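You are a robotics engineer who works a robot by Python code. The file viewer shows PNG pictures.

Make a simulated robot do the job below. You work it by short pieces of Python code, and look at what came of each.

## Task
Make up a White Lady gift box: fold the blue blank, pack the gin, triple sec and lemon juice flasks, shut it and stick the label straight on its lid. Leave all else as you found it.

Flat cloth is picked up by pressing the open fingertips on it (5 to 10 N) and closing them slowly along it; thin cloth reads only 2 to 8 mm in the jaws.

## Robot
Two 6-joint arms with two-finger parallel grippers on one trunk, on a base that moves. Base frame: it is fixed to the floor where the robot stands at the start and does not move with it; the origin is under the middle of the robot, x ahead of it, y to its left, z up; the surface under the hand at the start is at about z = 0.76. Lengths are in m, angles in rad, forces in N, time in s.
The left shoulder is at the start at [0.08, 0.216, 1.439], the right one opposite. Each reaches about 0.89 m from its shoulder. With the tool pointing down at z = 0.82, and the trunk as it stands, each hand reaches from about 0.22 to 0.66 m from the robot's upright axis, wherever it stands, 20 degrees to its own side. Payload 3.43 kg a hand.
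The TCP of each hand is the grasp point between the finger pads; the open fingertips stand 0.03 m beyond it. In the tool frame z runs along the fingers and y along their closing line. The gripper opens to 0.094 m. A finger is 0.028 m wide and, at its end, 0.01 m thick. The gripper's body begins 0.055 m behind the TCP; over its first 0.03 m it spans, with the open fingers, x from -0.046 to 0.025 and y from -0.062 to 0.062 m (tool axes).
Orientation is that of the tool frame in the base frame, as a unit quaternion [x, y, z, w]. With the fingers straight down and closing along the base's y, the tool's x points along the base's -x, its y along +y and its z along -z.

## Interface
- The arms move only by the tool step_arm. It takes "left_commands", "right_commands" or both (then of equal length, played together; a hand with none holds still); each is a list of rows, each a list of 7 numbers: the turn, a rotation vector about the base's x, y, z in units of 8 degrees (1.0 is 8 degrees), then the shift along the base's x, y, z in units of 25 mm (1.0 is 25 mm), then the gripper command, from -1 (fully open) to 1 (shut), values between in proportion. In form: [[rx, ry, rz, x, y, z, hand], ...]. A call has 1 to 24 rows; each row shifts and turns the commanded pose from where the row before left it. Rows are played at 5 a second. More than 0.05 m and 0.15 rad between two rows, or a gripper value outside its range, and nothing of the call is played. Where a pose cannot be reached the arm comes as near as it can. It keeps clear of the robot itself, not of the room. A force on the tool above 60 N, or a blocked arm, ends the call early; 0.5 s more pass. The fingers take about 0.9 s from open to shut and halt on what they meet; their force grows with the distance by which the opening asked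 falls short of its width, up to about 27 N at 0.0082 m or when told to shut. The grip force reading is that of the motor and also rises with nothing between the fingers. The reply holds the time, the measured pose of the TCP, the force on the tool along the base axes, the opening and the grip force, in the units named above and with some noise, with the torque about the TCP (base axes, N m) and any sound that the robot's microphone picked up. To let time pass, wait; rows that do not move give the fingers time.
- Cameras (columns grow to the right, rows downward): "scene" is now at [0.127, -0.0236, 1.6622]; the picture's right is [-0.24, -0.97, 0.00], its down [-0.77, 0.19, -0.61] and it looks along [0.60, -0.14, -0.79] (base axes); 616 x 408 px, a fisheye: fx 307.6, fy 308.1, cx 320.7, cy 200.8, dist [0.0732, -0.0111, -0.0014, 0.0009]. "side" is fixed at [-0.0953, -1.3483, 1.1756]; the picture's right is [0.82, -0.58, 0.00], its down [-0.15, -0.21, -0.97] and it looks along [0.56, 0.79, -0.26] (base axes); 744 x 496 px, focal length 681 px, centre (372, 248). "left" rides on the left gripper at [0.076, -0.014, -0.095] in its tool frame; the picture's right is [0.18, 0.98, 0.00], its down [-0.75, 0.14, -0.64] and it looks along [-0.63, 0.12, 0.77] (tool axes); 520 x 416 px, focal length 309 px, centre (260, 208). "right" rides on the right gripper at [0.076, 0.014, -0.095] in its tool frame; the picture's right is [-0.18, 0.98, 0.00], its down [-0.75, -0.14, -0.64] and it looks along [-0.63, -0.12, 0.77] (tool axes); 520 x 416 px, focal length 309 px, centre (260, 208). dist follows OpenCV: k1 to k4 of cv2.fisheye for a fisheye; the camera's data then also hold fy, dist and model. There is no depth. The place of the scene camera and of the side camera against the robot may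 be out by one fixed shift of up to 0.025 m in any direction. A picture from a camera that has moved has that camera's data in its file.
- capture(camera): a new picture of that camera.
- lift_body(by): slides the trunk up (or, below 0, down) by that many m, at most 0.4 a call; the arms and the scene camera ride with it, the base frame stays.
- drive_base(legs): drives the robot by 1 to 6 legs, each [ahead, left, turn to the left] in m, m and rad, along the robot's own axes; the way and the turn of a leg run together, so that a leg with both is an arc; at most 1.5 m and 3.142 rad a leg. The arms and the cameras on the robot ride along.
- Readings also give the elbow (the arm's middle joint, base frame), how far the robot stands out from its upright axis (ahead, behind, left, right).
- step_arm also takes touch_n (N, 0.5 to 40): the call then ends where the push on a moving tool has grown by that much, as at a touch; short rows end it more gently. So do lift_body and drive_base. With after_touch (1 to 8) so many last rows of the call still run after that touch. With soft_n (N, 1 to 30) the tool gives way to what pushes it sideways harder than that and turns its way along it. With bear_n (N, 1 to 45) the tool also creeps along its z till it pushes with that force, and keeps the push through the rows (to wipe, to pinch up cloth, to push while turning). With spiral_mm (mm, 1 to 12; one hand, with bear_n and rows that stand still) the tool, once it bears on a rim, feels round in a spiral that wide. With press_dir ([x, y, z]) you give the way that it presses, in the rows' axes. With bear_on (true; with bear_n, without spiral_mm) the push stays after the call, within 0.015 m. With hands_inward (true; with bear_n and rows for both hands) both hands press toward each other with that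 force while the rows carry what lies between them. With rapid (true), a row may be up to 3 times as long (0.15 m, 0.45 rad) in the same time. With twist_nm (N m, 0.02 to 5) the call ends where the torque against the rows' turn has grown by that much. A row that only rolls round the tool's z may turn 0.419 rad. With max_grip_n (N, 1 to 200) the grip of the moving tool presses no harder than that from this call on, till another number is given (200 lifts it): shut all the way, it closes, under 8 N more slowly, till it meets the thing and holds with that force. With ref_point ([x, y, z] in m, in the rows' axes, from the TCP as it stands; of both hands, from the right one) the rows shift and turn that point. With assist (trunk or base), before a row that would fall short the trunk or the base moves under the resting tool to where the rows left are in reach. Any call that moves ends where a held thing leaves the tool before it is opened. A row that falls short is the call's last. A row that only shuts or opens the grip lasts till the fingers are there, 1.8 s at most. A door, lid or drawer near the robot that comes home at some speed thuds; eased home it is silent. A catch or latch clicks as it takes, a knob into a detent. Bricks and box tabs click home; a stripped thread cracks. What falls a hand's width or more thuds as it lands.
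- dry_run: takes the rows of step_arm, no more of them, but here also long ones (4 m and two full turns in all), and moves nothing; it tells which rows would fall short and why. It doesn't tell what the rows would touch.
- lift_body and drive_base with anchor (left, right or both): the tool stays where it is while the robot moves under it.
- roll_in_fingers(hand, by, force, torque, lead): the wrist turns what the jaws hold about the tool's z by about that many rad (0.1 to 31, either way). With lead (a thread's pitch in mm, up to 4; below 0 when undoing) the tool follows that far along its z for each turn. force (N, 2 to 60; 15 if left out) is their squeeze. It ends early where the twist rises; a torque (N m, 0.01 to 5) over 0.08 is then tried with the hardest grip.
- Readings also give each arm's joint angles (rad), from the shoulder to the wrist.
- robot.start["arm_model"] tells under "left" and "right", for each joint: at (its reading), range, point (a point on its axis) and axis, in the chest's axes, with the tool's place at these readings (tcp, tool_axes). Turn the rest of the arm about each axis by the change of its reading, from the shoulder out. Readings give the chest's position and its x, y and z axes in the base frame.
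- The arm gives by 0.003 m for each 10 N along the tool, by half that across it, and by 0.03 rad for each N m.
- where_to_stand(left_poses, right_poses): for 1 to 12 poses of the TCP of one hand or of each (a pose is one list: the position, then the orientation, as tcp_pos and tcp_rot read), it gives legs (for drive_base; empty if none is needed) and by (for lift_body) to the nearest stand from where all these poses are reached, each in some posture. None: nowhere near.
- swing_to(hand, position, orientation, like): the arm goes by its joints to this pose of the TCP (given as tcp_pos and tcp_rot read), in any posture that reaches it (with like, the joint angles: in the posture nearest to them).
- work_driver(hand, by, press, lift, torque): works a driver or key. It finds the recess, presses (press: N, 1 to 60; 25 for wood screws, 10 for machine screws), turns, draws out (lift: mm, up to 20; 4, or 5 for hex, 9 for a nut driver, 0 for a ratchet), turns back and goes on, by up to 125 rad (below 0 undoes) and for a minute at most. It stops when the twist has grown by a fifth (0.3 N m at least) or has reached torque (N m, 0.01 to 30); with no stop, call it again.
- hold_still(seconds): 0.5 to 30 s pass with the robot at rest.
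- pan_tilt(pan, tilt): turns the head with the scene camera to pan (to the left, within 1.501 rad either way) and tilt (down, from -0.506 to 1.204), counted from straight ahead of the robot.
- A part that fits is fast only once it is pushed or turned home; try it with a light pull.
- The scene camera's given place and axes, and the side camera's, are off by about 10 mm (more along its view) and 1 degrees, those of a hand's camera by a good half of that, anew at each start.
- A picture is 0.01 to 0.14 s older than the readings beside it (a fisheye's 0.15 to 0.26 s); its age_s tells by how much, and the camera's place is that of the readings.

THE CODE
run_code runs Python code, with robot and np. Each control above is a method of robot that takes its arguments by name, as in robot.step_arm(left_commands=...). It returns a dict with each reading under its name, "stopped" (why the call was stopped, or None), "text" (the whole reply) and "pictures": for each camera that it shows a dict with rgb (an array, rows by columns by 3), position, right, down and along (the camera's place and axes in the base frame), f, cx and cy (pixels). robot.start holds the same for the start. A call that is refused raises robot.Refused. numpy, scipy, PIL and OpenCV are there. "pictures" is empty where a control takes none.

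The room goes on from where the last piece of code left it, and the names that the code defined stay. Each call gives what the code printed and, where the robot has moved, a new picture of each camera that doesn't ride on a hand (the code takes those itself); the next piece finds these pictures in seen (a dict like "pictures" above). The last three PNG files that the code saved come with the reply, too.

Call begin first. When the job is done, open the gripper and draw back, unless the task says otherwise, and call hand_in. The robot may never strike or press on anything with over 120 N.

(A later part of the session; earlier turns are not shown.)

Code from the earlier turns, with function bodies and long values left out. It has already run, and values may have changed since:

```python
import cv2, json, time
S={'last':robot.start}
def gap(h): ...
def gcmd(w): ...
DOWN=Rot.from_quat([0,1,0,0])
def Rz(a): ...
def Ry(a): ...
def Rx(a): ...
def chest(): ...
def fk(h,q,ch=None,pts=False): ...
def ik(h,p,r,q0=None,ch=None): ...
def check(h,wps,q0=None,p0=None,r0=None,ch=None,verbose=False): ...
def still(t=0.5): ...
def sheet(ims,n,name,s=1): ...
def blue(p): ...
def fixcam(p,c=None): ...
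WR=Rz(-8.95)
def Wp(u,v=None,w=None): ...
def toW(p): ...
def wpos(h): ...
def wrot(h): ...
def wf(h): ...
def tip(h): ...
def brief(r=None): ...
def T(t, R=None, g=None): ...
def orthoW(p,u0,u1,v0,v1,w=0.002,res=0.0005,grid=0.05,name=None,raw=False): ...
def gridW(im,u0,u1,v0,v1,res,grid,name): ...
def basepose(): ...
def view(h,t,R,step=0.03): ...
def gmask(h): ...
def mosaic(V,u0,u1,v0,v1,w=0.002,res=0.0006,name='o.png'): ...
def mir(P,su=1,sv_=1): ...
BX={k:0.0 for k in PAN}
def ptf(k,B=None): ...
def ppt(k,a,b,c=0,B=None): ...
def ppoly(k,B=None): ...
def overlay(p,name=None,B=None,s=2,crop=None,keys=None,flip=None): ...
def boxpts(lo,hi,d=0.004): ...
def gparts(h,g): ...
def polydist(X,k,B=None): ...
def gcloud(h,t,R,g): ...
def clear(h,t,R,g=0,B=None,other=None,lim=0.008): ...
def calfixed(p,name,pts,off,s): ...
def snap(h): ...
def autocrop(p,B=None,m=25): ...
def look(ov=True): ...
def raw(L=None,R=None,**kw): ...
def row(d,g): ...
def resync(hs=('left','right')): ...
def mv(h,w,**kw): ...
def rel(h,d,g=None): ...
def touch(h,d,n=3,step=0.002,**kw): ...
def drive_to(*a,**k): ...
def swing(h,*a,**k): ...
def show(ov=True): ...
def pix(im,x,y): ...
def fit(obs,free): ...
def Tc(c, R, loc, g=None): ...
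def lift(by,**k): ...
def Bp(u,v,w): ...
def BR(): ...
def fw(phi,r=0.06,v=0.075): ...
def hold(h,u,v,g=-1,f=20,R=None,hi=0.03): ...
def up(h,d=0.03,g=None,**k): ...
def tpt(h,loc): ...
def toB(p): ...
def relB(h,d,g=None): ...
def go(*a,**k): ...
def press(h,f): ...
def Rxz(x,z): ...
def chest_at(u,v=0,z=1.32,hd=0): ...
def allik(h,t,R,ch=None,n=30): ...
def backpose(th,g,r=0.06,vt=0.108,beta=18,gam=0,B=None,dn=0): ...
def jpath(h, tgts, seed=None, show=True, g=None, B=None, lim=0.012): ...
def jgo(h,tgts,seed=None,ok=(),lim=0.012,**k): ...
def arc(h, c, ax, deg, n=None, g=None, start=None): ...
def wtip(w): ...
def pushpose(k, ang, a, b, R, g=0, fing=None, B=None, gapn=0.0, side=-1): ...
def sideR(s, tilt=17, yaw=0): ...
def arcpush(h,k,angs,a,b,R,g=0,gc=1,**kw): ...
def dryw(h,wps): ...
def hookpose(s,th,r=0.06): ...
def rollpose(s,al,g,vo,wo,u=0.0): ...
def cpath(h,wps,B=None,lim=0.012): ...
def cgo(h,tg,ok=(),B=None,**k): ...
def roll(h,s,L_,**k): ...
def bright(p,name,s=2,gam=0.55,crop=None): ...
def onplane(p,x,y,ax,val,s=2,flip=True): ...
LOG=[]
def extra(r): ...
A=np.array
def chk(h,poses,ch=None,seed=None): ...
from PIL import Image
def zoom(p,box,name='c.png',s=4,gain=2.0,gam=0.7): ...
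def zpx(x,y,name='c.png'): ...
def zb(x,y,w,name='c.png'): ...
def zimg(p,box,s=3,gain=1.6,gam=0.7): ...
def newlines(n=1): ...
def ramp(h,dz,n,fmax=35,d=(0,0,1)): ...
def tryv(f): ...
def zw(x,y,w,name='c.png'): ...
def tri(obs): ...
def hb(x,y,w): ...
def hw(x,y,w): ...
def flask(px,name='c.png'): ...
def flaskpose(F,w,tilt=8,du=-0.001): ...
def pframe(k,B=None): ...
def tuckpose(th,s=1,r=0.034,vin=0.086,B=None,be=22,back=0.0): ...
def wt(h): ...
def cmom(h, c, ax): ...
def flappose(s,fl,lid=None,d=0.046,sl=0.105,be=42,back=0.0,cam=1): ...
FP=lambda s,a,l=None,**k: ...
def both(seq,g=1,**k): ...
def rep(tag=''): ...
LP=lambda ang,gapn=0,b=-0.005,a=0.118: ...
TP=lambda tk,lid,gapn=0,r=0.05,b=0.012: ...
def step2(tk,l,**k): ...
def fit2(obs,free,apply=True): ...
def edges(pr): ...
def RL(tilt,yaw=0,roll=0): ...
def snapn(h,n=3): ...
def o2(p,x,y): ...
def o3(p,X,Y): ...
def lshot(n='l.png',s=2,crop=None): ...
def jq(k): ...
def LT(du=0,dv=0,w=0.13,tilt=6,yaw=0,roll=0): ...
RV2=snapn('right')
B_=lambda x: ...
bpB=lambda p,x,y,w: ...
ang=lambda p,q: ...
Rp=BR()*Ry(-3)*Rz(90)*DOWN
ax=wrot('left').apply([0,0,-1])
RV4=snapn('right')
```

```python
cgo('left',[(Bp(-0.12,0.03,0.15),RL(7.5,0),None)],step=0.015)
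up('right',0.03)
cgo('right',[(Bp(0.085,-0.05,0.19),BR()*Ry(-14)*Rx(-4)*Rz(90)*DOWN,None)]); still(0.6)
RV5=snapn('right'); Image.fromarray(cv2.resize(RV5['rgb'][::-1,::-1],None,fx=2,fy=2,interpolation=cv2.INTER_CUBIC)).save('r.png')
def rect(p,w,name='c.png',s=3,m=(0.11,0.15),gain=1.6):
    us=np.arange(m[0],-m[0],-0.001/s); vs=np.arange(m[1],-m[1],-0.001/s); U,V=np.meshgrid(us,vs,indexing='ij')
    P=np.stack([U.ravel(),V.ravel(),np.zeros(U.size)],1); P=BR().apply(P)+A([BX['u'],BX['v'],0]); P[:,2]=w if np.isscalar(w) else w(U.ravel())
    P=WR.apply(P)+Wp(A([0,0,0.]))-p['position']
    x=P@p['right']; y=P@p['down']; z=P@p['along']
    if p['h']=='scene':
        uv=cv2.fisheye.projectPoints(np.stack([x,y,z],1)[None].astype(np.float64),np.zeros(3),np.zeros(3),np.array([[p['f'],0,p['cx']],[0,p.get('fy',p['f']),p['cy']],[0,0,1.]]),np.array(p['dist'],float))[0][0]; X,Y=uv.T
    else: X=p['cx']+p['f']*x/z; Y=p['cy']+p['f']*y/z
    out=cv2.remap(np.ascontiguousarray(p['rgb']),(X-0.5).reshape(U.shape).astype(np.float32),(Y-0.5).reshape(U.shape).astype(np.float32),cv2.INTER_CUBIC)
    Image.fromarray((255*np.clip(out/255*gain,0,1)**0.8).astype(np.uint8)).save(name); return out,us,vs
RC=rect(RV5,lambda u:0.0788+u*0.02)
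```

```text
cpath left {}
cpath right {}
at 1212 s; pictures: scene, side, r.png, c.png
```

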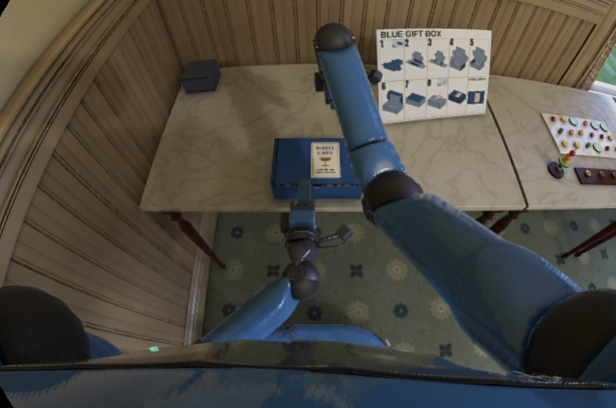

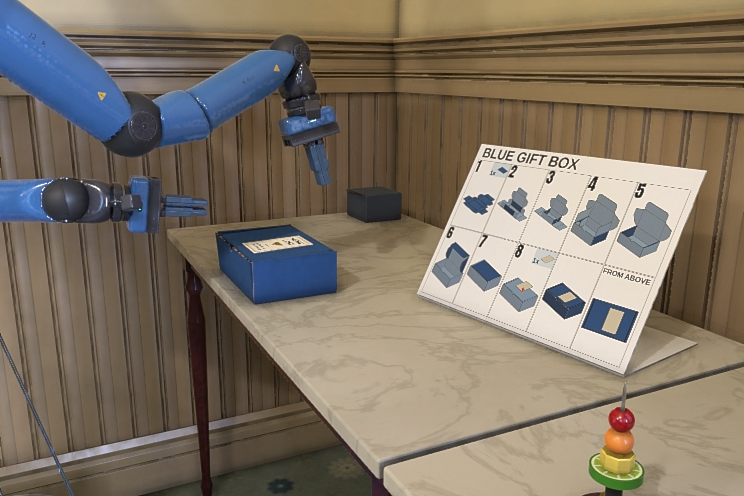

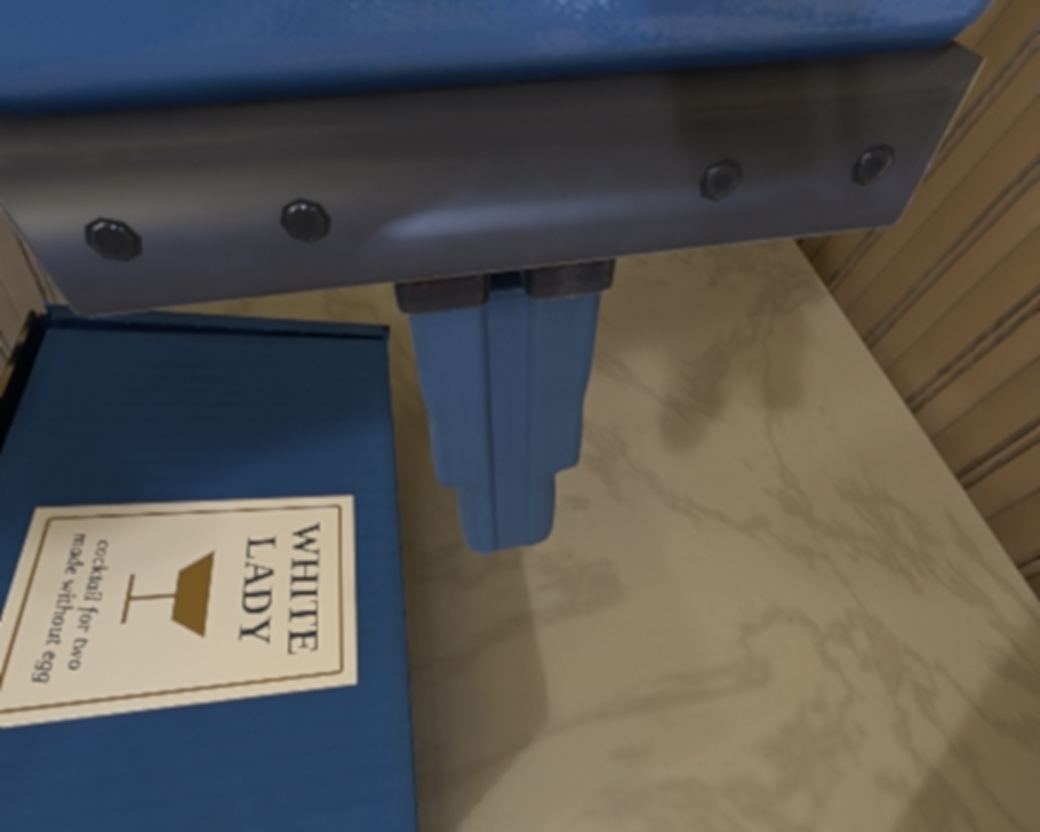

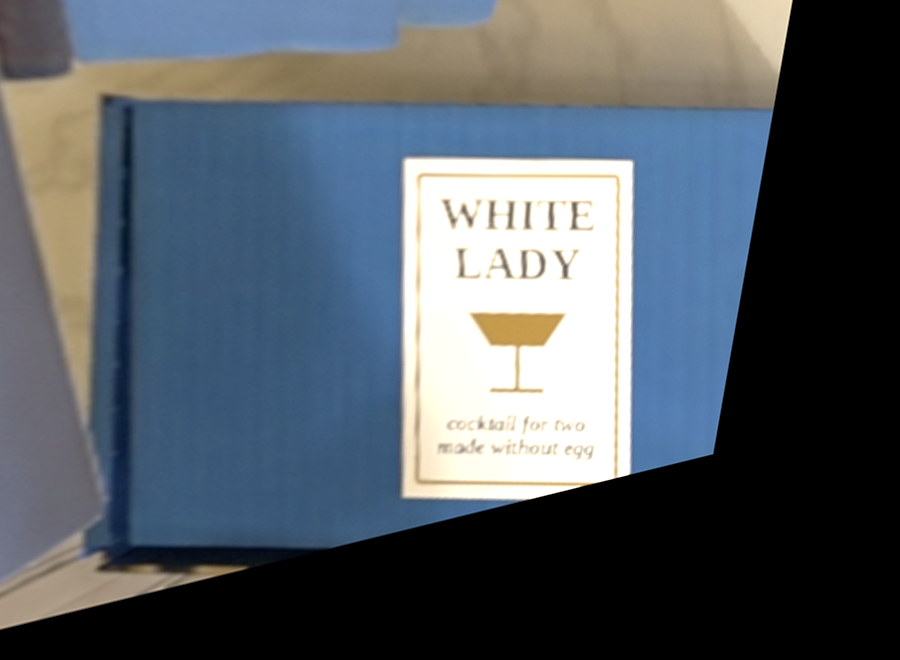

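```python
Rp=BR()*Ry(-1)*Rz(90)*DOWN
mv('right',[T(Bp(0.02,-0.0225,0.12),Rp),T(Bp(0.0,-0.0225,0.088),Rp)],quiet=True,hold=1)
ramp('right',-0.002,10,fmax=13)
still(1.0); print(wf('right').round(1))
up('right',0.015)
print(A(S['last']['right_joint angles']).round(2))
```

```text
0 [ 0.  -0.3 -0.3] [-0.0005 -0.0218  0.086 ]
1 [0.1 0.3 0.9] [ 0.0009 -0.0216  0.0844]
2 [-0.3  0.6  0.4] [-0.0001 -0.0223  0.0823]
3 [ 0.4  0.5 -0.7] [-0.0014 -0.0221  0.0799]
4 [-0.4  0.2  0.5] [-0.0014 -0.0211  0.079 ]
5 [-0.8 -0.5  3.6] [-0.0013 -0.0212  0.0788]
6 [-1.3 -0.7  7.8] [-0.0014 -0.0212  0.0787]
7 [-1.8 -1.3 12. ] [-0.0013 -0.0212  0.0786]
8 [-2.5 -2.2 15.4] [-0.0013 -0.0212  0.0785]
[-3.2 -1.6 15.2]
[-0.35  0.61  0.    1.22 -0.   -1.82 -1.24]
at 1224 s; pictures: scene, side
```

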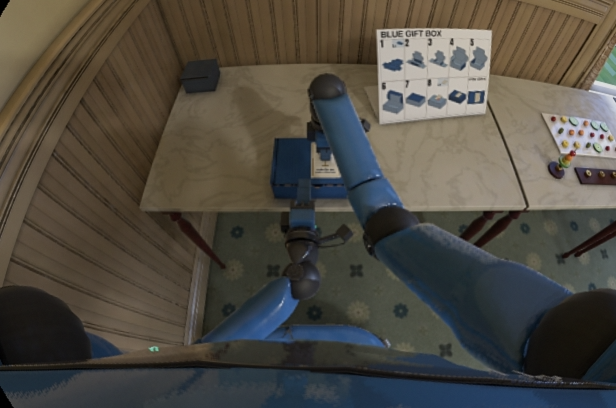

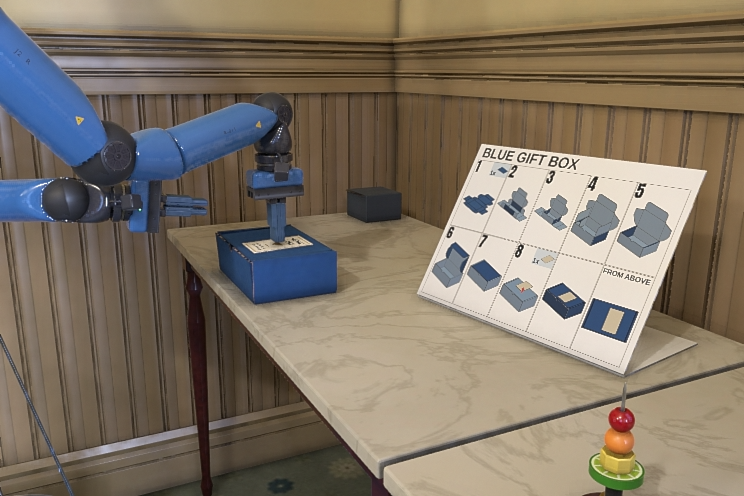

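```python
cgo('left',[(Bp(-0.17,0.07,0.15),RL(7.5,0),None)],step=0.015)
pts=[(0.0225,0),(0.044,0),(0.044,0.022),(0.0225,0.022),(0,0.022),(-0.0225,0.022),(-0.044,0.022),(-0.044,0),(-0.0225,0),(-0.044,-0.022),(-0.0225,-0.022),(0,-0.022),(0.0225,-0.022),(0.044,-0.022)]
for u_,v_ in pts:
    w0=0.079+0.022*u_; v=-0.0225+v_
    mv('right',[T(Bp(u_,v,w0+0.008),Rp)],quiet=True,step=0.012)
    mv('right',[T(Bp(u_,v,w0-0.0055),Rp)],quiet=True,step=0.004,hold=4)
    F=wf('right'); print(u_,v_,F.round(1),toB(tip('right')).round(4))
    mv('right',[T(Bp(u_,v,w0+0.008),Rp)],quiet=True,step=0.007)
    if F[2]>25: break
up('right',0.03)
cgo('right',[(Bp(0.05,-0.075,0.22),BR()*Ry(-18)*Rx(-8)*Rz(90)*DOWN,-1)]); still(0.6)
RV6=snapn('right'); Image.fromarray(cv2.resize(RV6['rgb'][::-1,::-1],None,fx=2,fy=2,interpolation=cv2.INTER_CUBIC)).save('r.png')
RC=rect(RV6,lambda u:0.0788+u*0.02)
```

```text
cpath left {}
0.0225 0 [-1.6 -1.9 10.2] [ 0.0224 -0.0223  0.0791]
0.044 0 [-4.4 -0.4 10.6] [ 0.0444 -0.0215  0.0791]
0.044 0.022 [-0.9 -1.8 10.1] [ 0.0444 -0.0009  0.0788]
0.0225 0.022 [-2.7 -1.5  9.9] [ 0.0235 -0.0003  0.0785]
0 0.022 [ 0.4 -1.5 10.2] [ 0.0013 -0.0005  0.0784]
-0.0225 0.022 [-1.1 -0.3  8.5] [-0.0228 -0.0004  0.077 ]
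-0.044 0.022 [-1.6 -1.8  8.2] [-0.0444 -0.0007  0.0765]
-0.044 0 [-1.4 -1.1  6.3] [-0.0436 -0.022   0.077 ]
-0.0225 0 [-0.4 -0.7  7.5] [-0.0225 -0.0234  0.0766]
-0.044 -0.022 [ 1.7 -1.6  9. ] [-0.0425 -0.0448  0.0772]
-0.0225 -0.022 [-1.4 -1.4  8.2] [-0.0206 -0.044   0.0779]
0 -0.022 [ 0.6 -0.9  8.1] [ 0.0013 -0.0443  0.0795]
0.0225 -0.022 [-2.  -1.1 10. ] [ 0.0216 -0.0442  0.0795]
0.044 -0.022 [-1.7 -2.2  9.5] [ 0.0436 -0.046   0.0795]
cpath right {}
at 1275 s; pictures: scene, side, r.png, c.png
```

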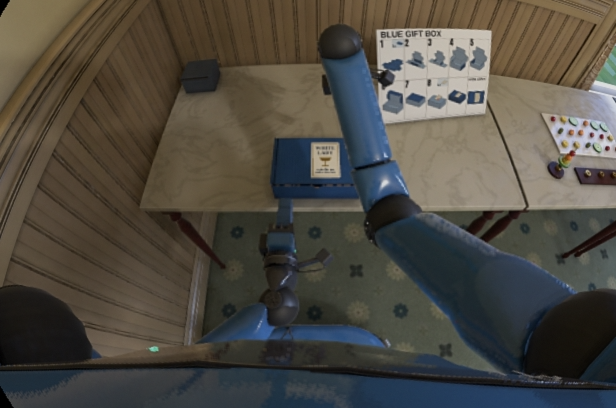

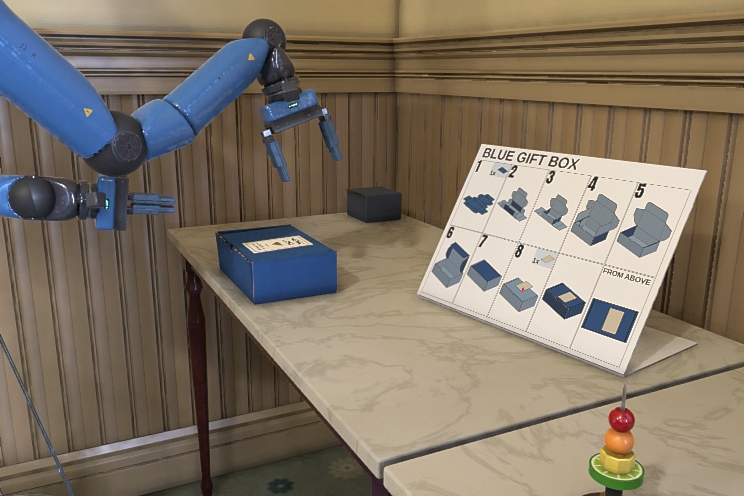

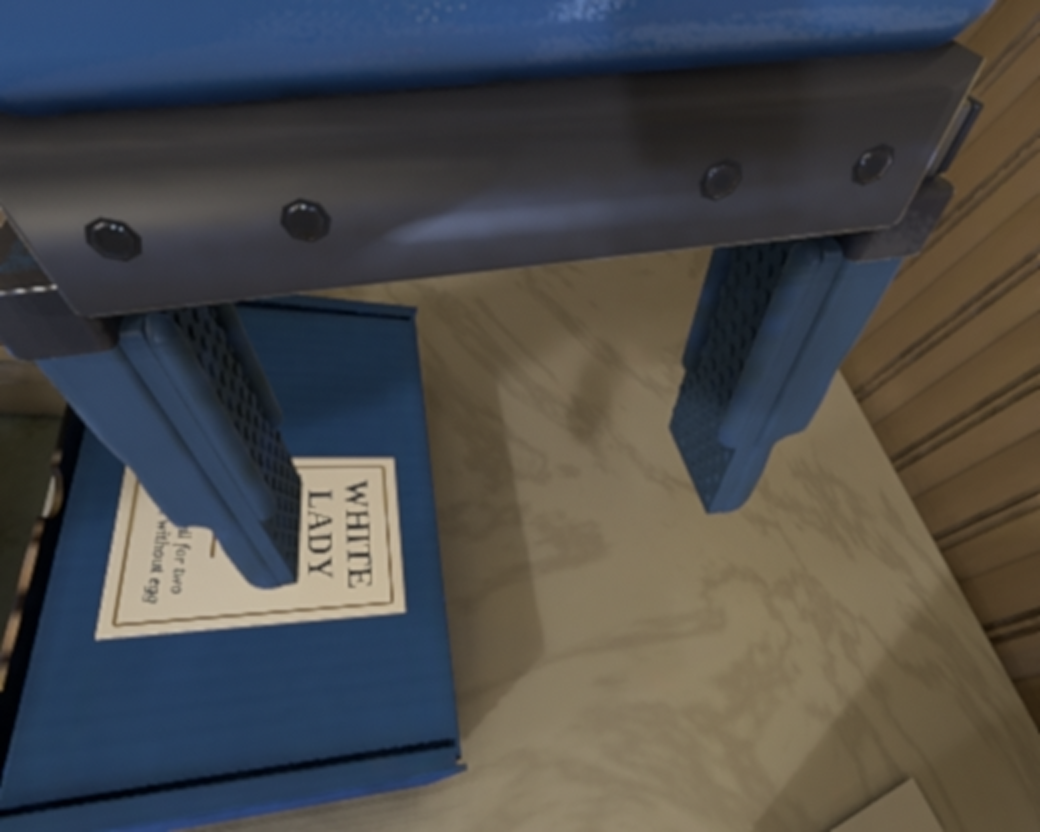

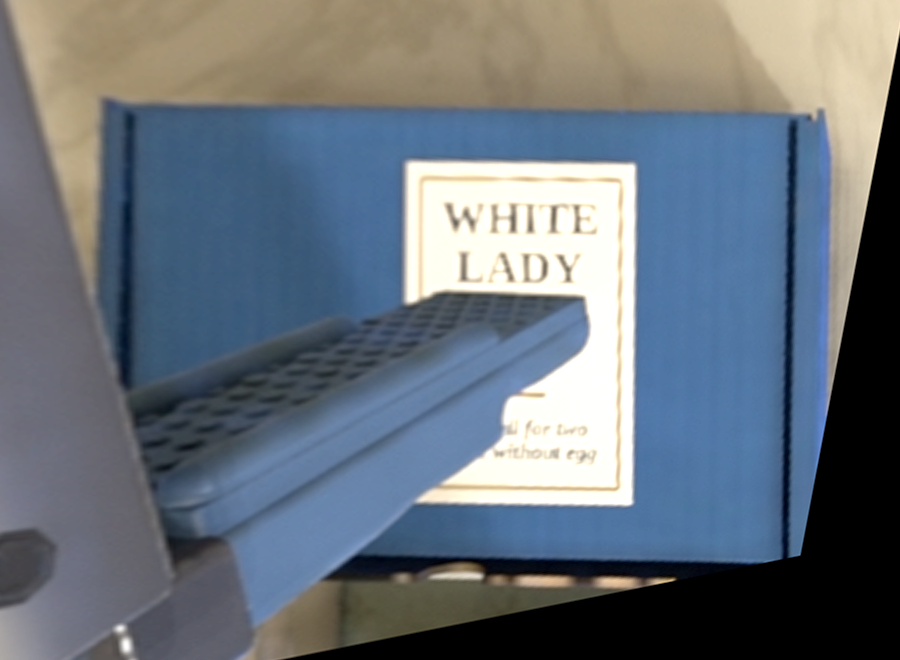

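```python
cgo('right',[(Bp(0.03,-0.03,0.13),BR()*Ry(-8)*Rz(90)*DOWN,1)])
mv('right',[T(Bp(0.0,-0.0225,0.086),Rp)],quiet=True,step=0.012,hold=1)
mv('right',[T(Bp(0.0,-0.0225,0.0765),Rp)],quiet=True,step=0.003,hold=3); rep('on'); print(toB(tip('right')).round(4))
pa=snapn('right')
for i in range(4):
    mv('right',rel('right',BR().apply([0,-0.0015,0])),hold=2,quiet=True); print(wf('right').round(1),toB(tip('right')).round(4))
pb=snapn('right')
up('right',0.03)
Image.fromarray(np.hstack([cv2.resize(p['rgb'][::-1,::-1],None,fx=1.5,fy=1.5,interpolation=cv2.INTER_CUBIC) for p in (pa,pb)])).save('h.png')
cgo('right',[(Bp(0.05,-0.075,0.22),BR()*Ry(-18)*Rx(-8)*Rz(90)*DOWN,-1)]); still(0.6)
RV7=snapn('right')
RC2=rect(RV7,lambda u:0.0788+u*0.02)
```

```text
cpath right {}
on 0.0061 0.0001 FL [-0.6  0.5  0.8] FR [ 0.1 -0.6  2.7] TL [-0.01 -0.01  0.04] TR [-0.01 -0.04  0.02]
[ 0.0006 -0.0217  0.0793]
[-2.1  1.7  2.6] [ 0.0004 -0.0222  0.0793]
[0.1 2.5 3.1] [ 0.0004 -0.0233  0.0772]
[0.1 2.8 3.8] [-0.0007 -0.0281  0.0774]
[0.6 1.9 2.9] [ 0.001  -0.0277  0.0796]
cpath right {}
at 1286 s; pictures: scene, side, h.png, c.png
```

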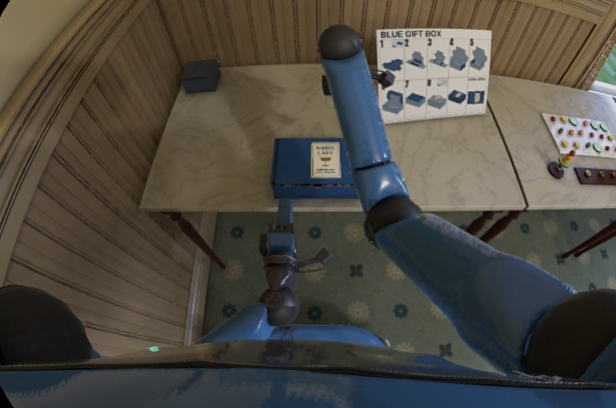

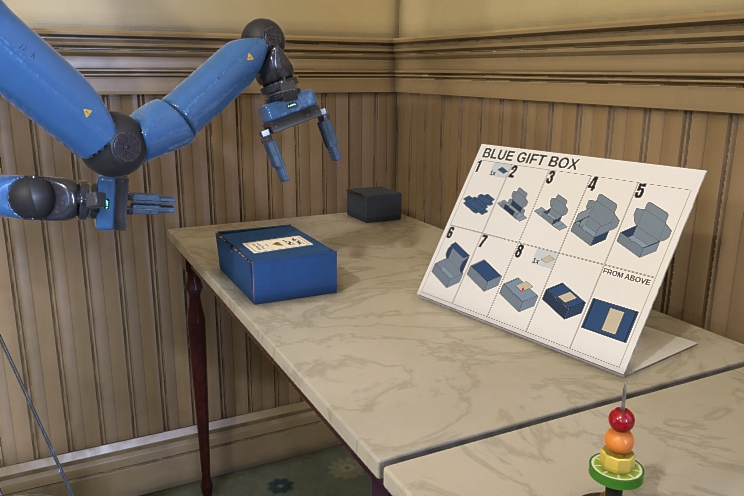

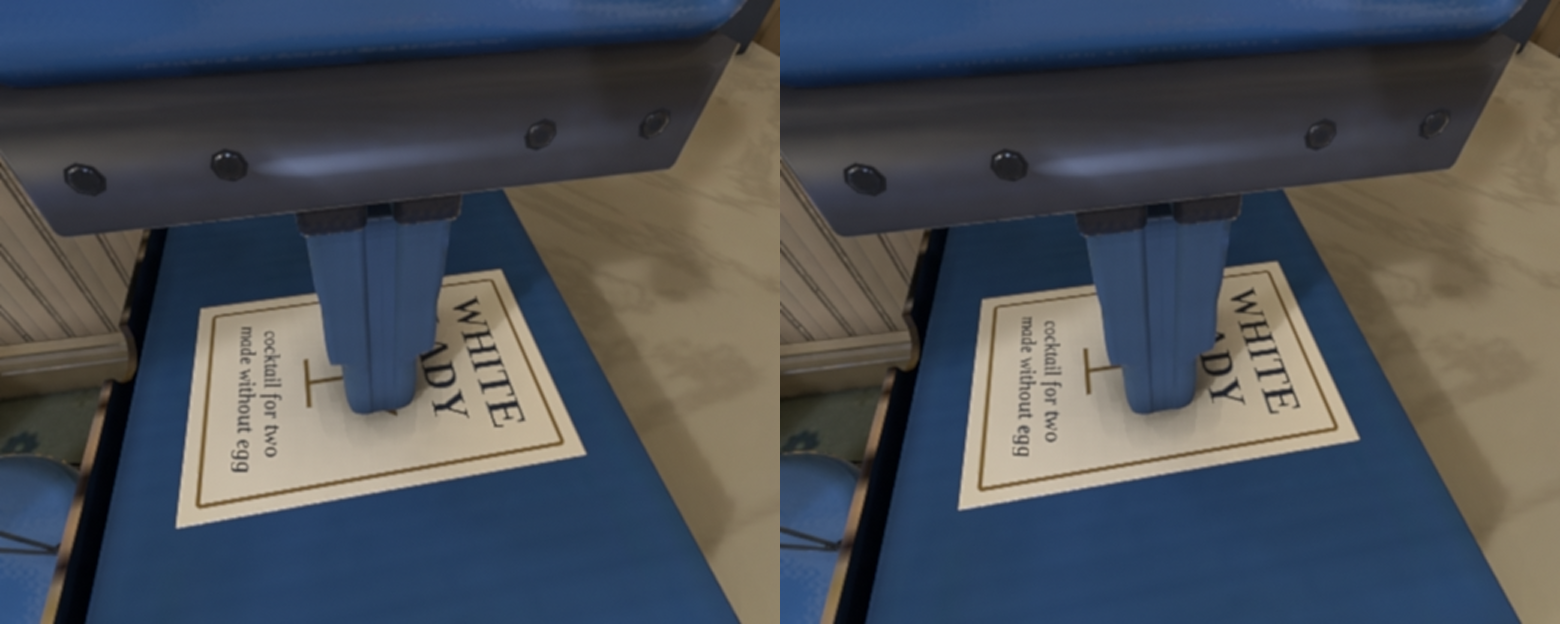

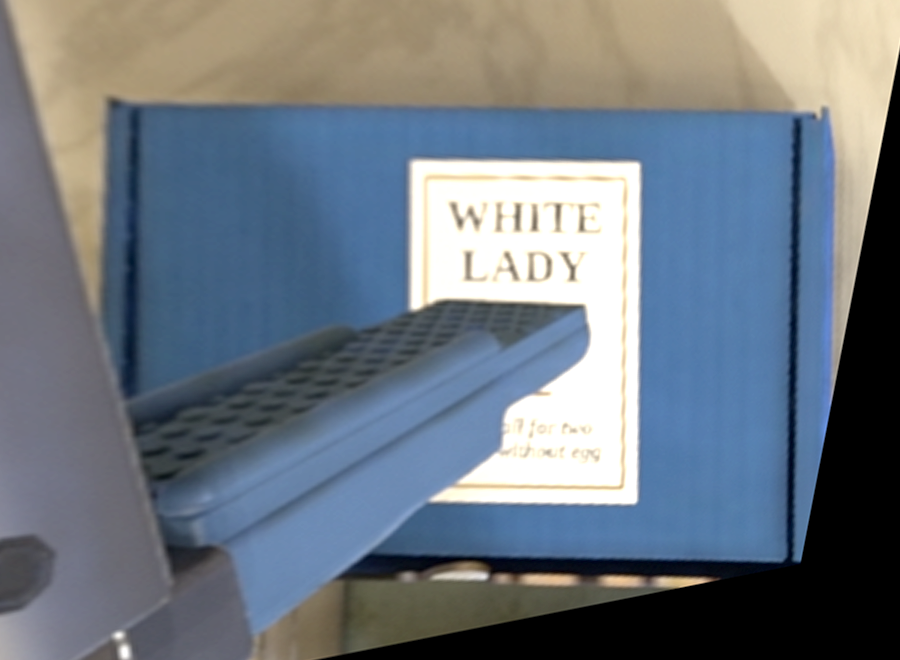

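```python
print('side wall front top',bpB(RV2,97,735,0.077),'front bottom',bpB(RV2,135,763,0.0),'back top',bpB(RV2,529,682,0.077),'back bottom',bpB(RV2,486,713,0.0),'front wall top corner',bpB(RV2,83,727,0.079))
cgo('right',[(Bp(0.0,-0.20,0.16),BR()*Ry(-18)*Rx(12)*Rz(90)*DOWN,-1)]); still(0.6)
RV8=snapn('right'); zoom(RV8,(0,100,520,416),'r.png',s=3,gain=1.8)
zoom(snapn('side'),(190,200,370,320),'c.png',s=6,gain=1.6)
```

```text
side wall front top [-0.0804 -0.1194  0.077 ] front bottom [-0.0824 -0.12    0.    ] back top [ 0.0746 -0.123   0.077 ] back bottom [ 0.0757 -0.1229  0.    ] front wall top corner [-0.0844 -0.1166  0.079 ]
cpath right {}
at 1289 s; pictures: scene, side, r.png, c.png
```

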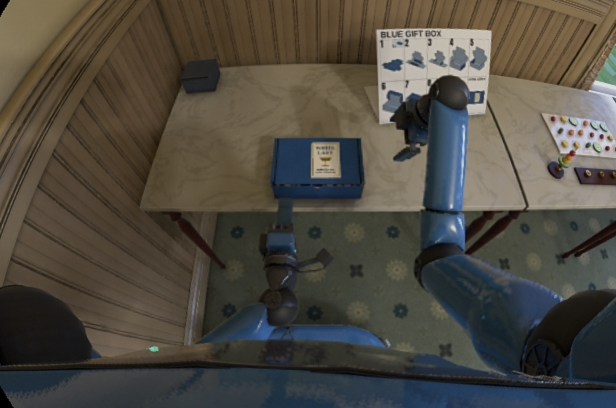

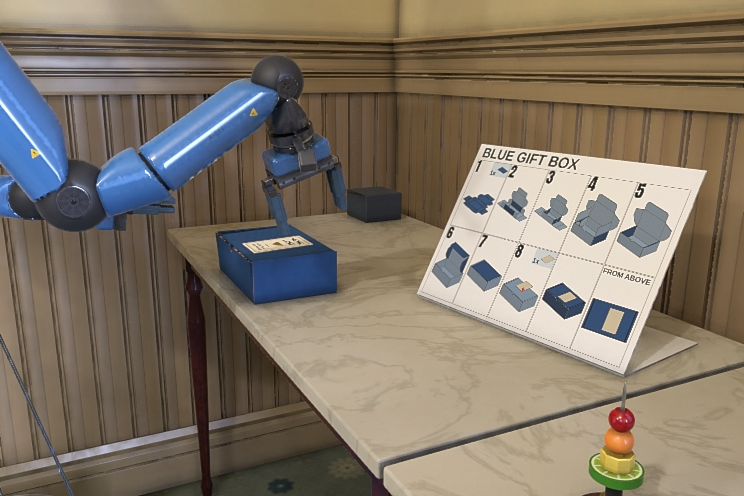

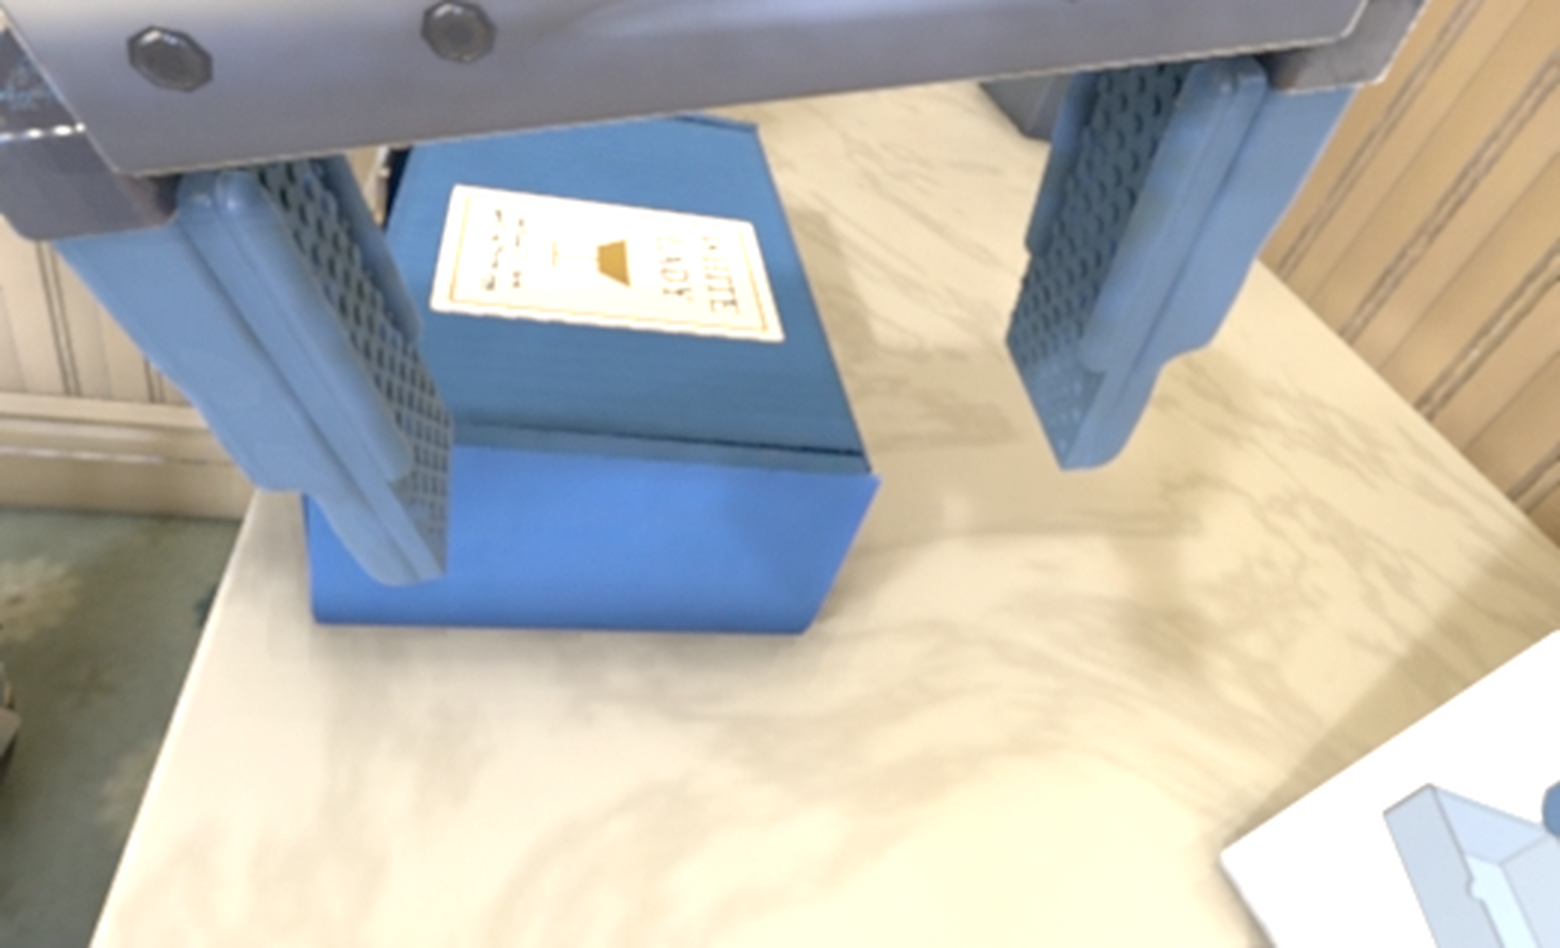

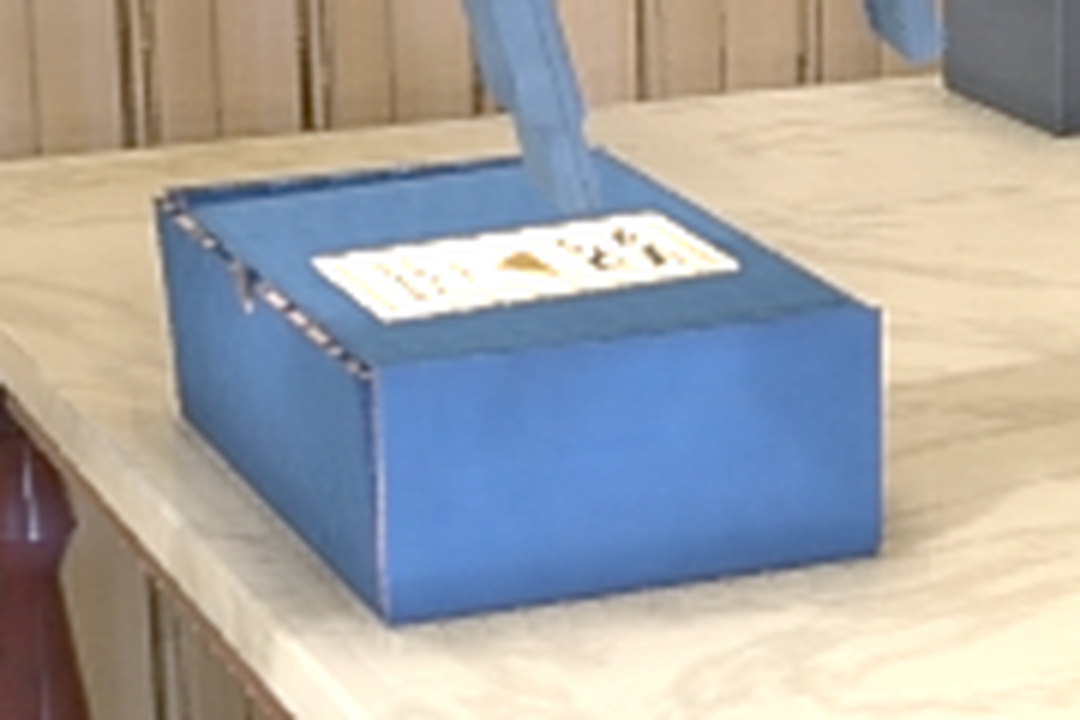

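```python
cgo('right',[(Bp(-0.02,-0.24,0.25),BR()*Ry(-35)*Rz(60)*DOWN,-1)])
cgo('left',[(Bp(-0.17,0.09,0.20),RL(7.5,0),-1)],step=0.015)
drive_to(-0.80,-0.064,0)
still(5)
print(tip('left'),tip('right'),gap('left'),gap('right'),S['last']['stops so far'])
s0=robot.start['pictures']['side']['rgb']; s1=snapn('side')['rgb']
Image.fromarray(np.hstack([s0,s1])).save('d.png')
zoom(snapn('scene'),(255,85,385,185),'c.png',s=8,gain=1.5)
```

```text
cpath right {}
cpath left {}
  >> stopped in leg 1: the robot was blocked (the scanner: something stands in the base's way); the commanded pose is now the measured one
base [-0.721 -0.064  0.184] stopped in leg 1: the robot was blocked (the scanner: something stands in the base's way); the commanded pose is now the measured one
[-0.2855  0.0208  0.1995] [-0.1323 -0.3085  0.2509] 0.094 0.0941 2, the hardest at 80 N
at 1301 s; pictures: scene, side, d.png, c.png
```

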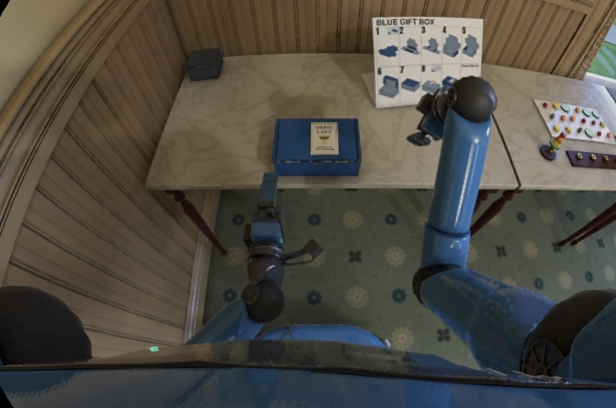

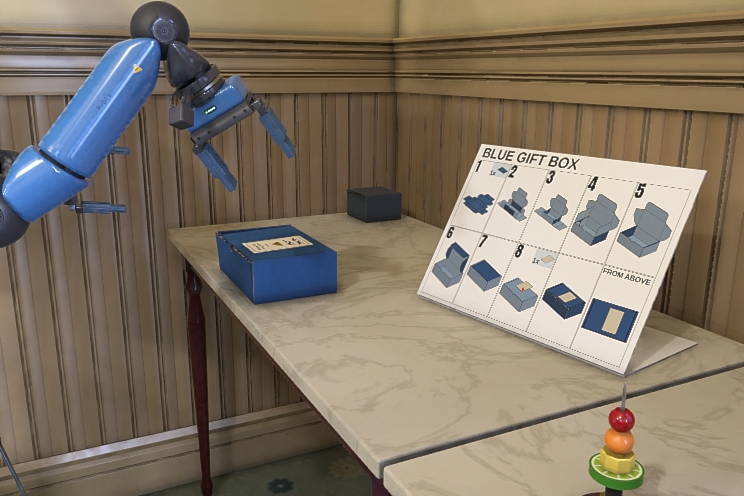

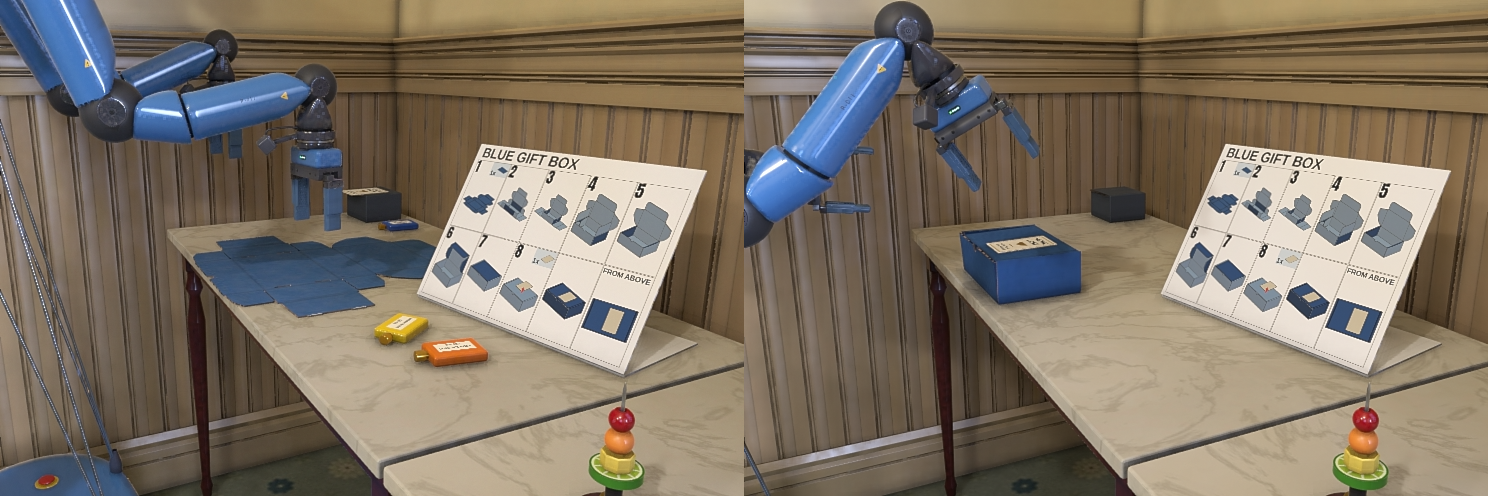

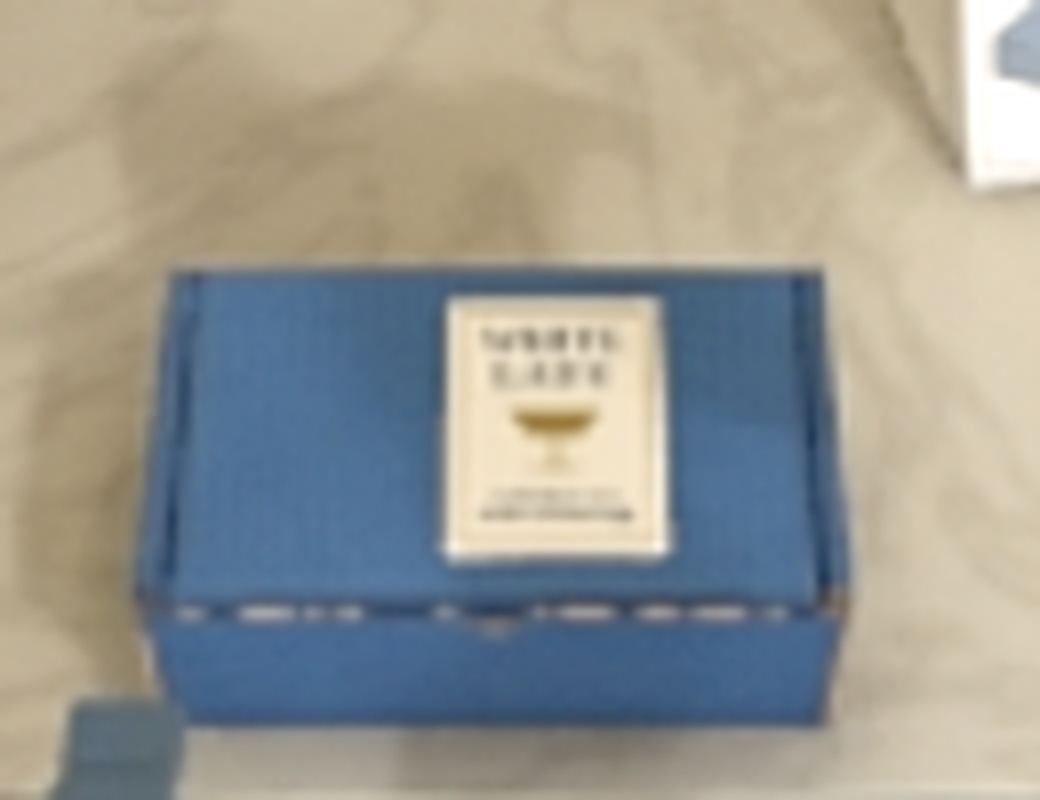

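```python
import re
prev=None
for i,t in enumerate(LOG):
    m=re.search(r'stops so far[^\n]*',t); s=m.group(0) if m else None
    if s!=prev and s: print(i,len(LOG),s,'|',[l for l in t.split('\n') if 'stopped' in l or 'heard' in l][:2]); prev=s
print([l for t in LOG[-3:] for l in t.split('\n') if any(w in l for w in('stopped','heard','thud','bump'))])
print(set(l.strip() for t in LOG for l in t.split('\n') if 'heard' in l))
```

```text
0 496 stops so far: 1, the hardest at 80 N | []
494 496 stops so far: 2, the hardest at 80 N | ["stopped in leg 1: the robot was blocked (the scanner: something stands in the base's way); the commanded pose is now the measured one"]
["stopped in leg 1: the robot was blocked (the scanner: something stands in the base's way); the commanded pose is now the measured one"]
{'heard: click, click'}
at 1301 s; pictures: none, as the robot has not moved
```

Request:
hand_in()

```text
Handed in.
```

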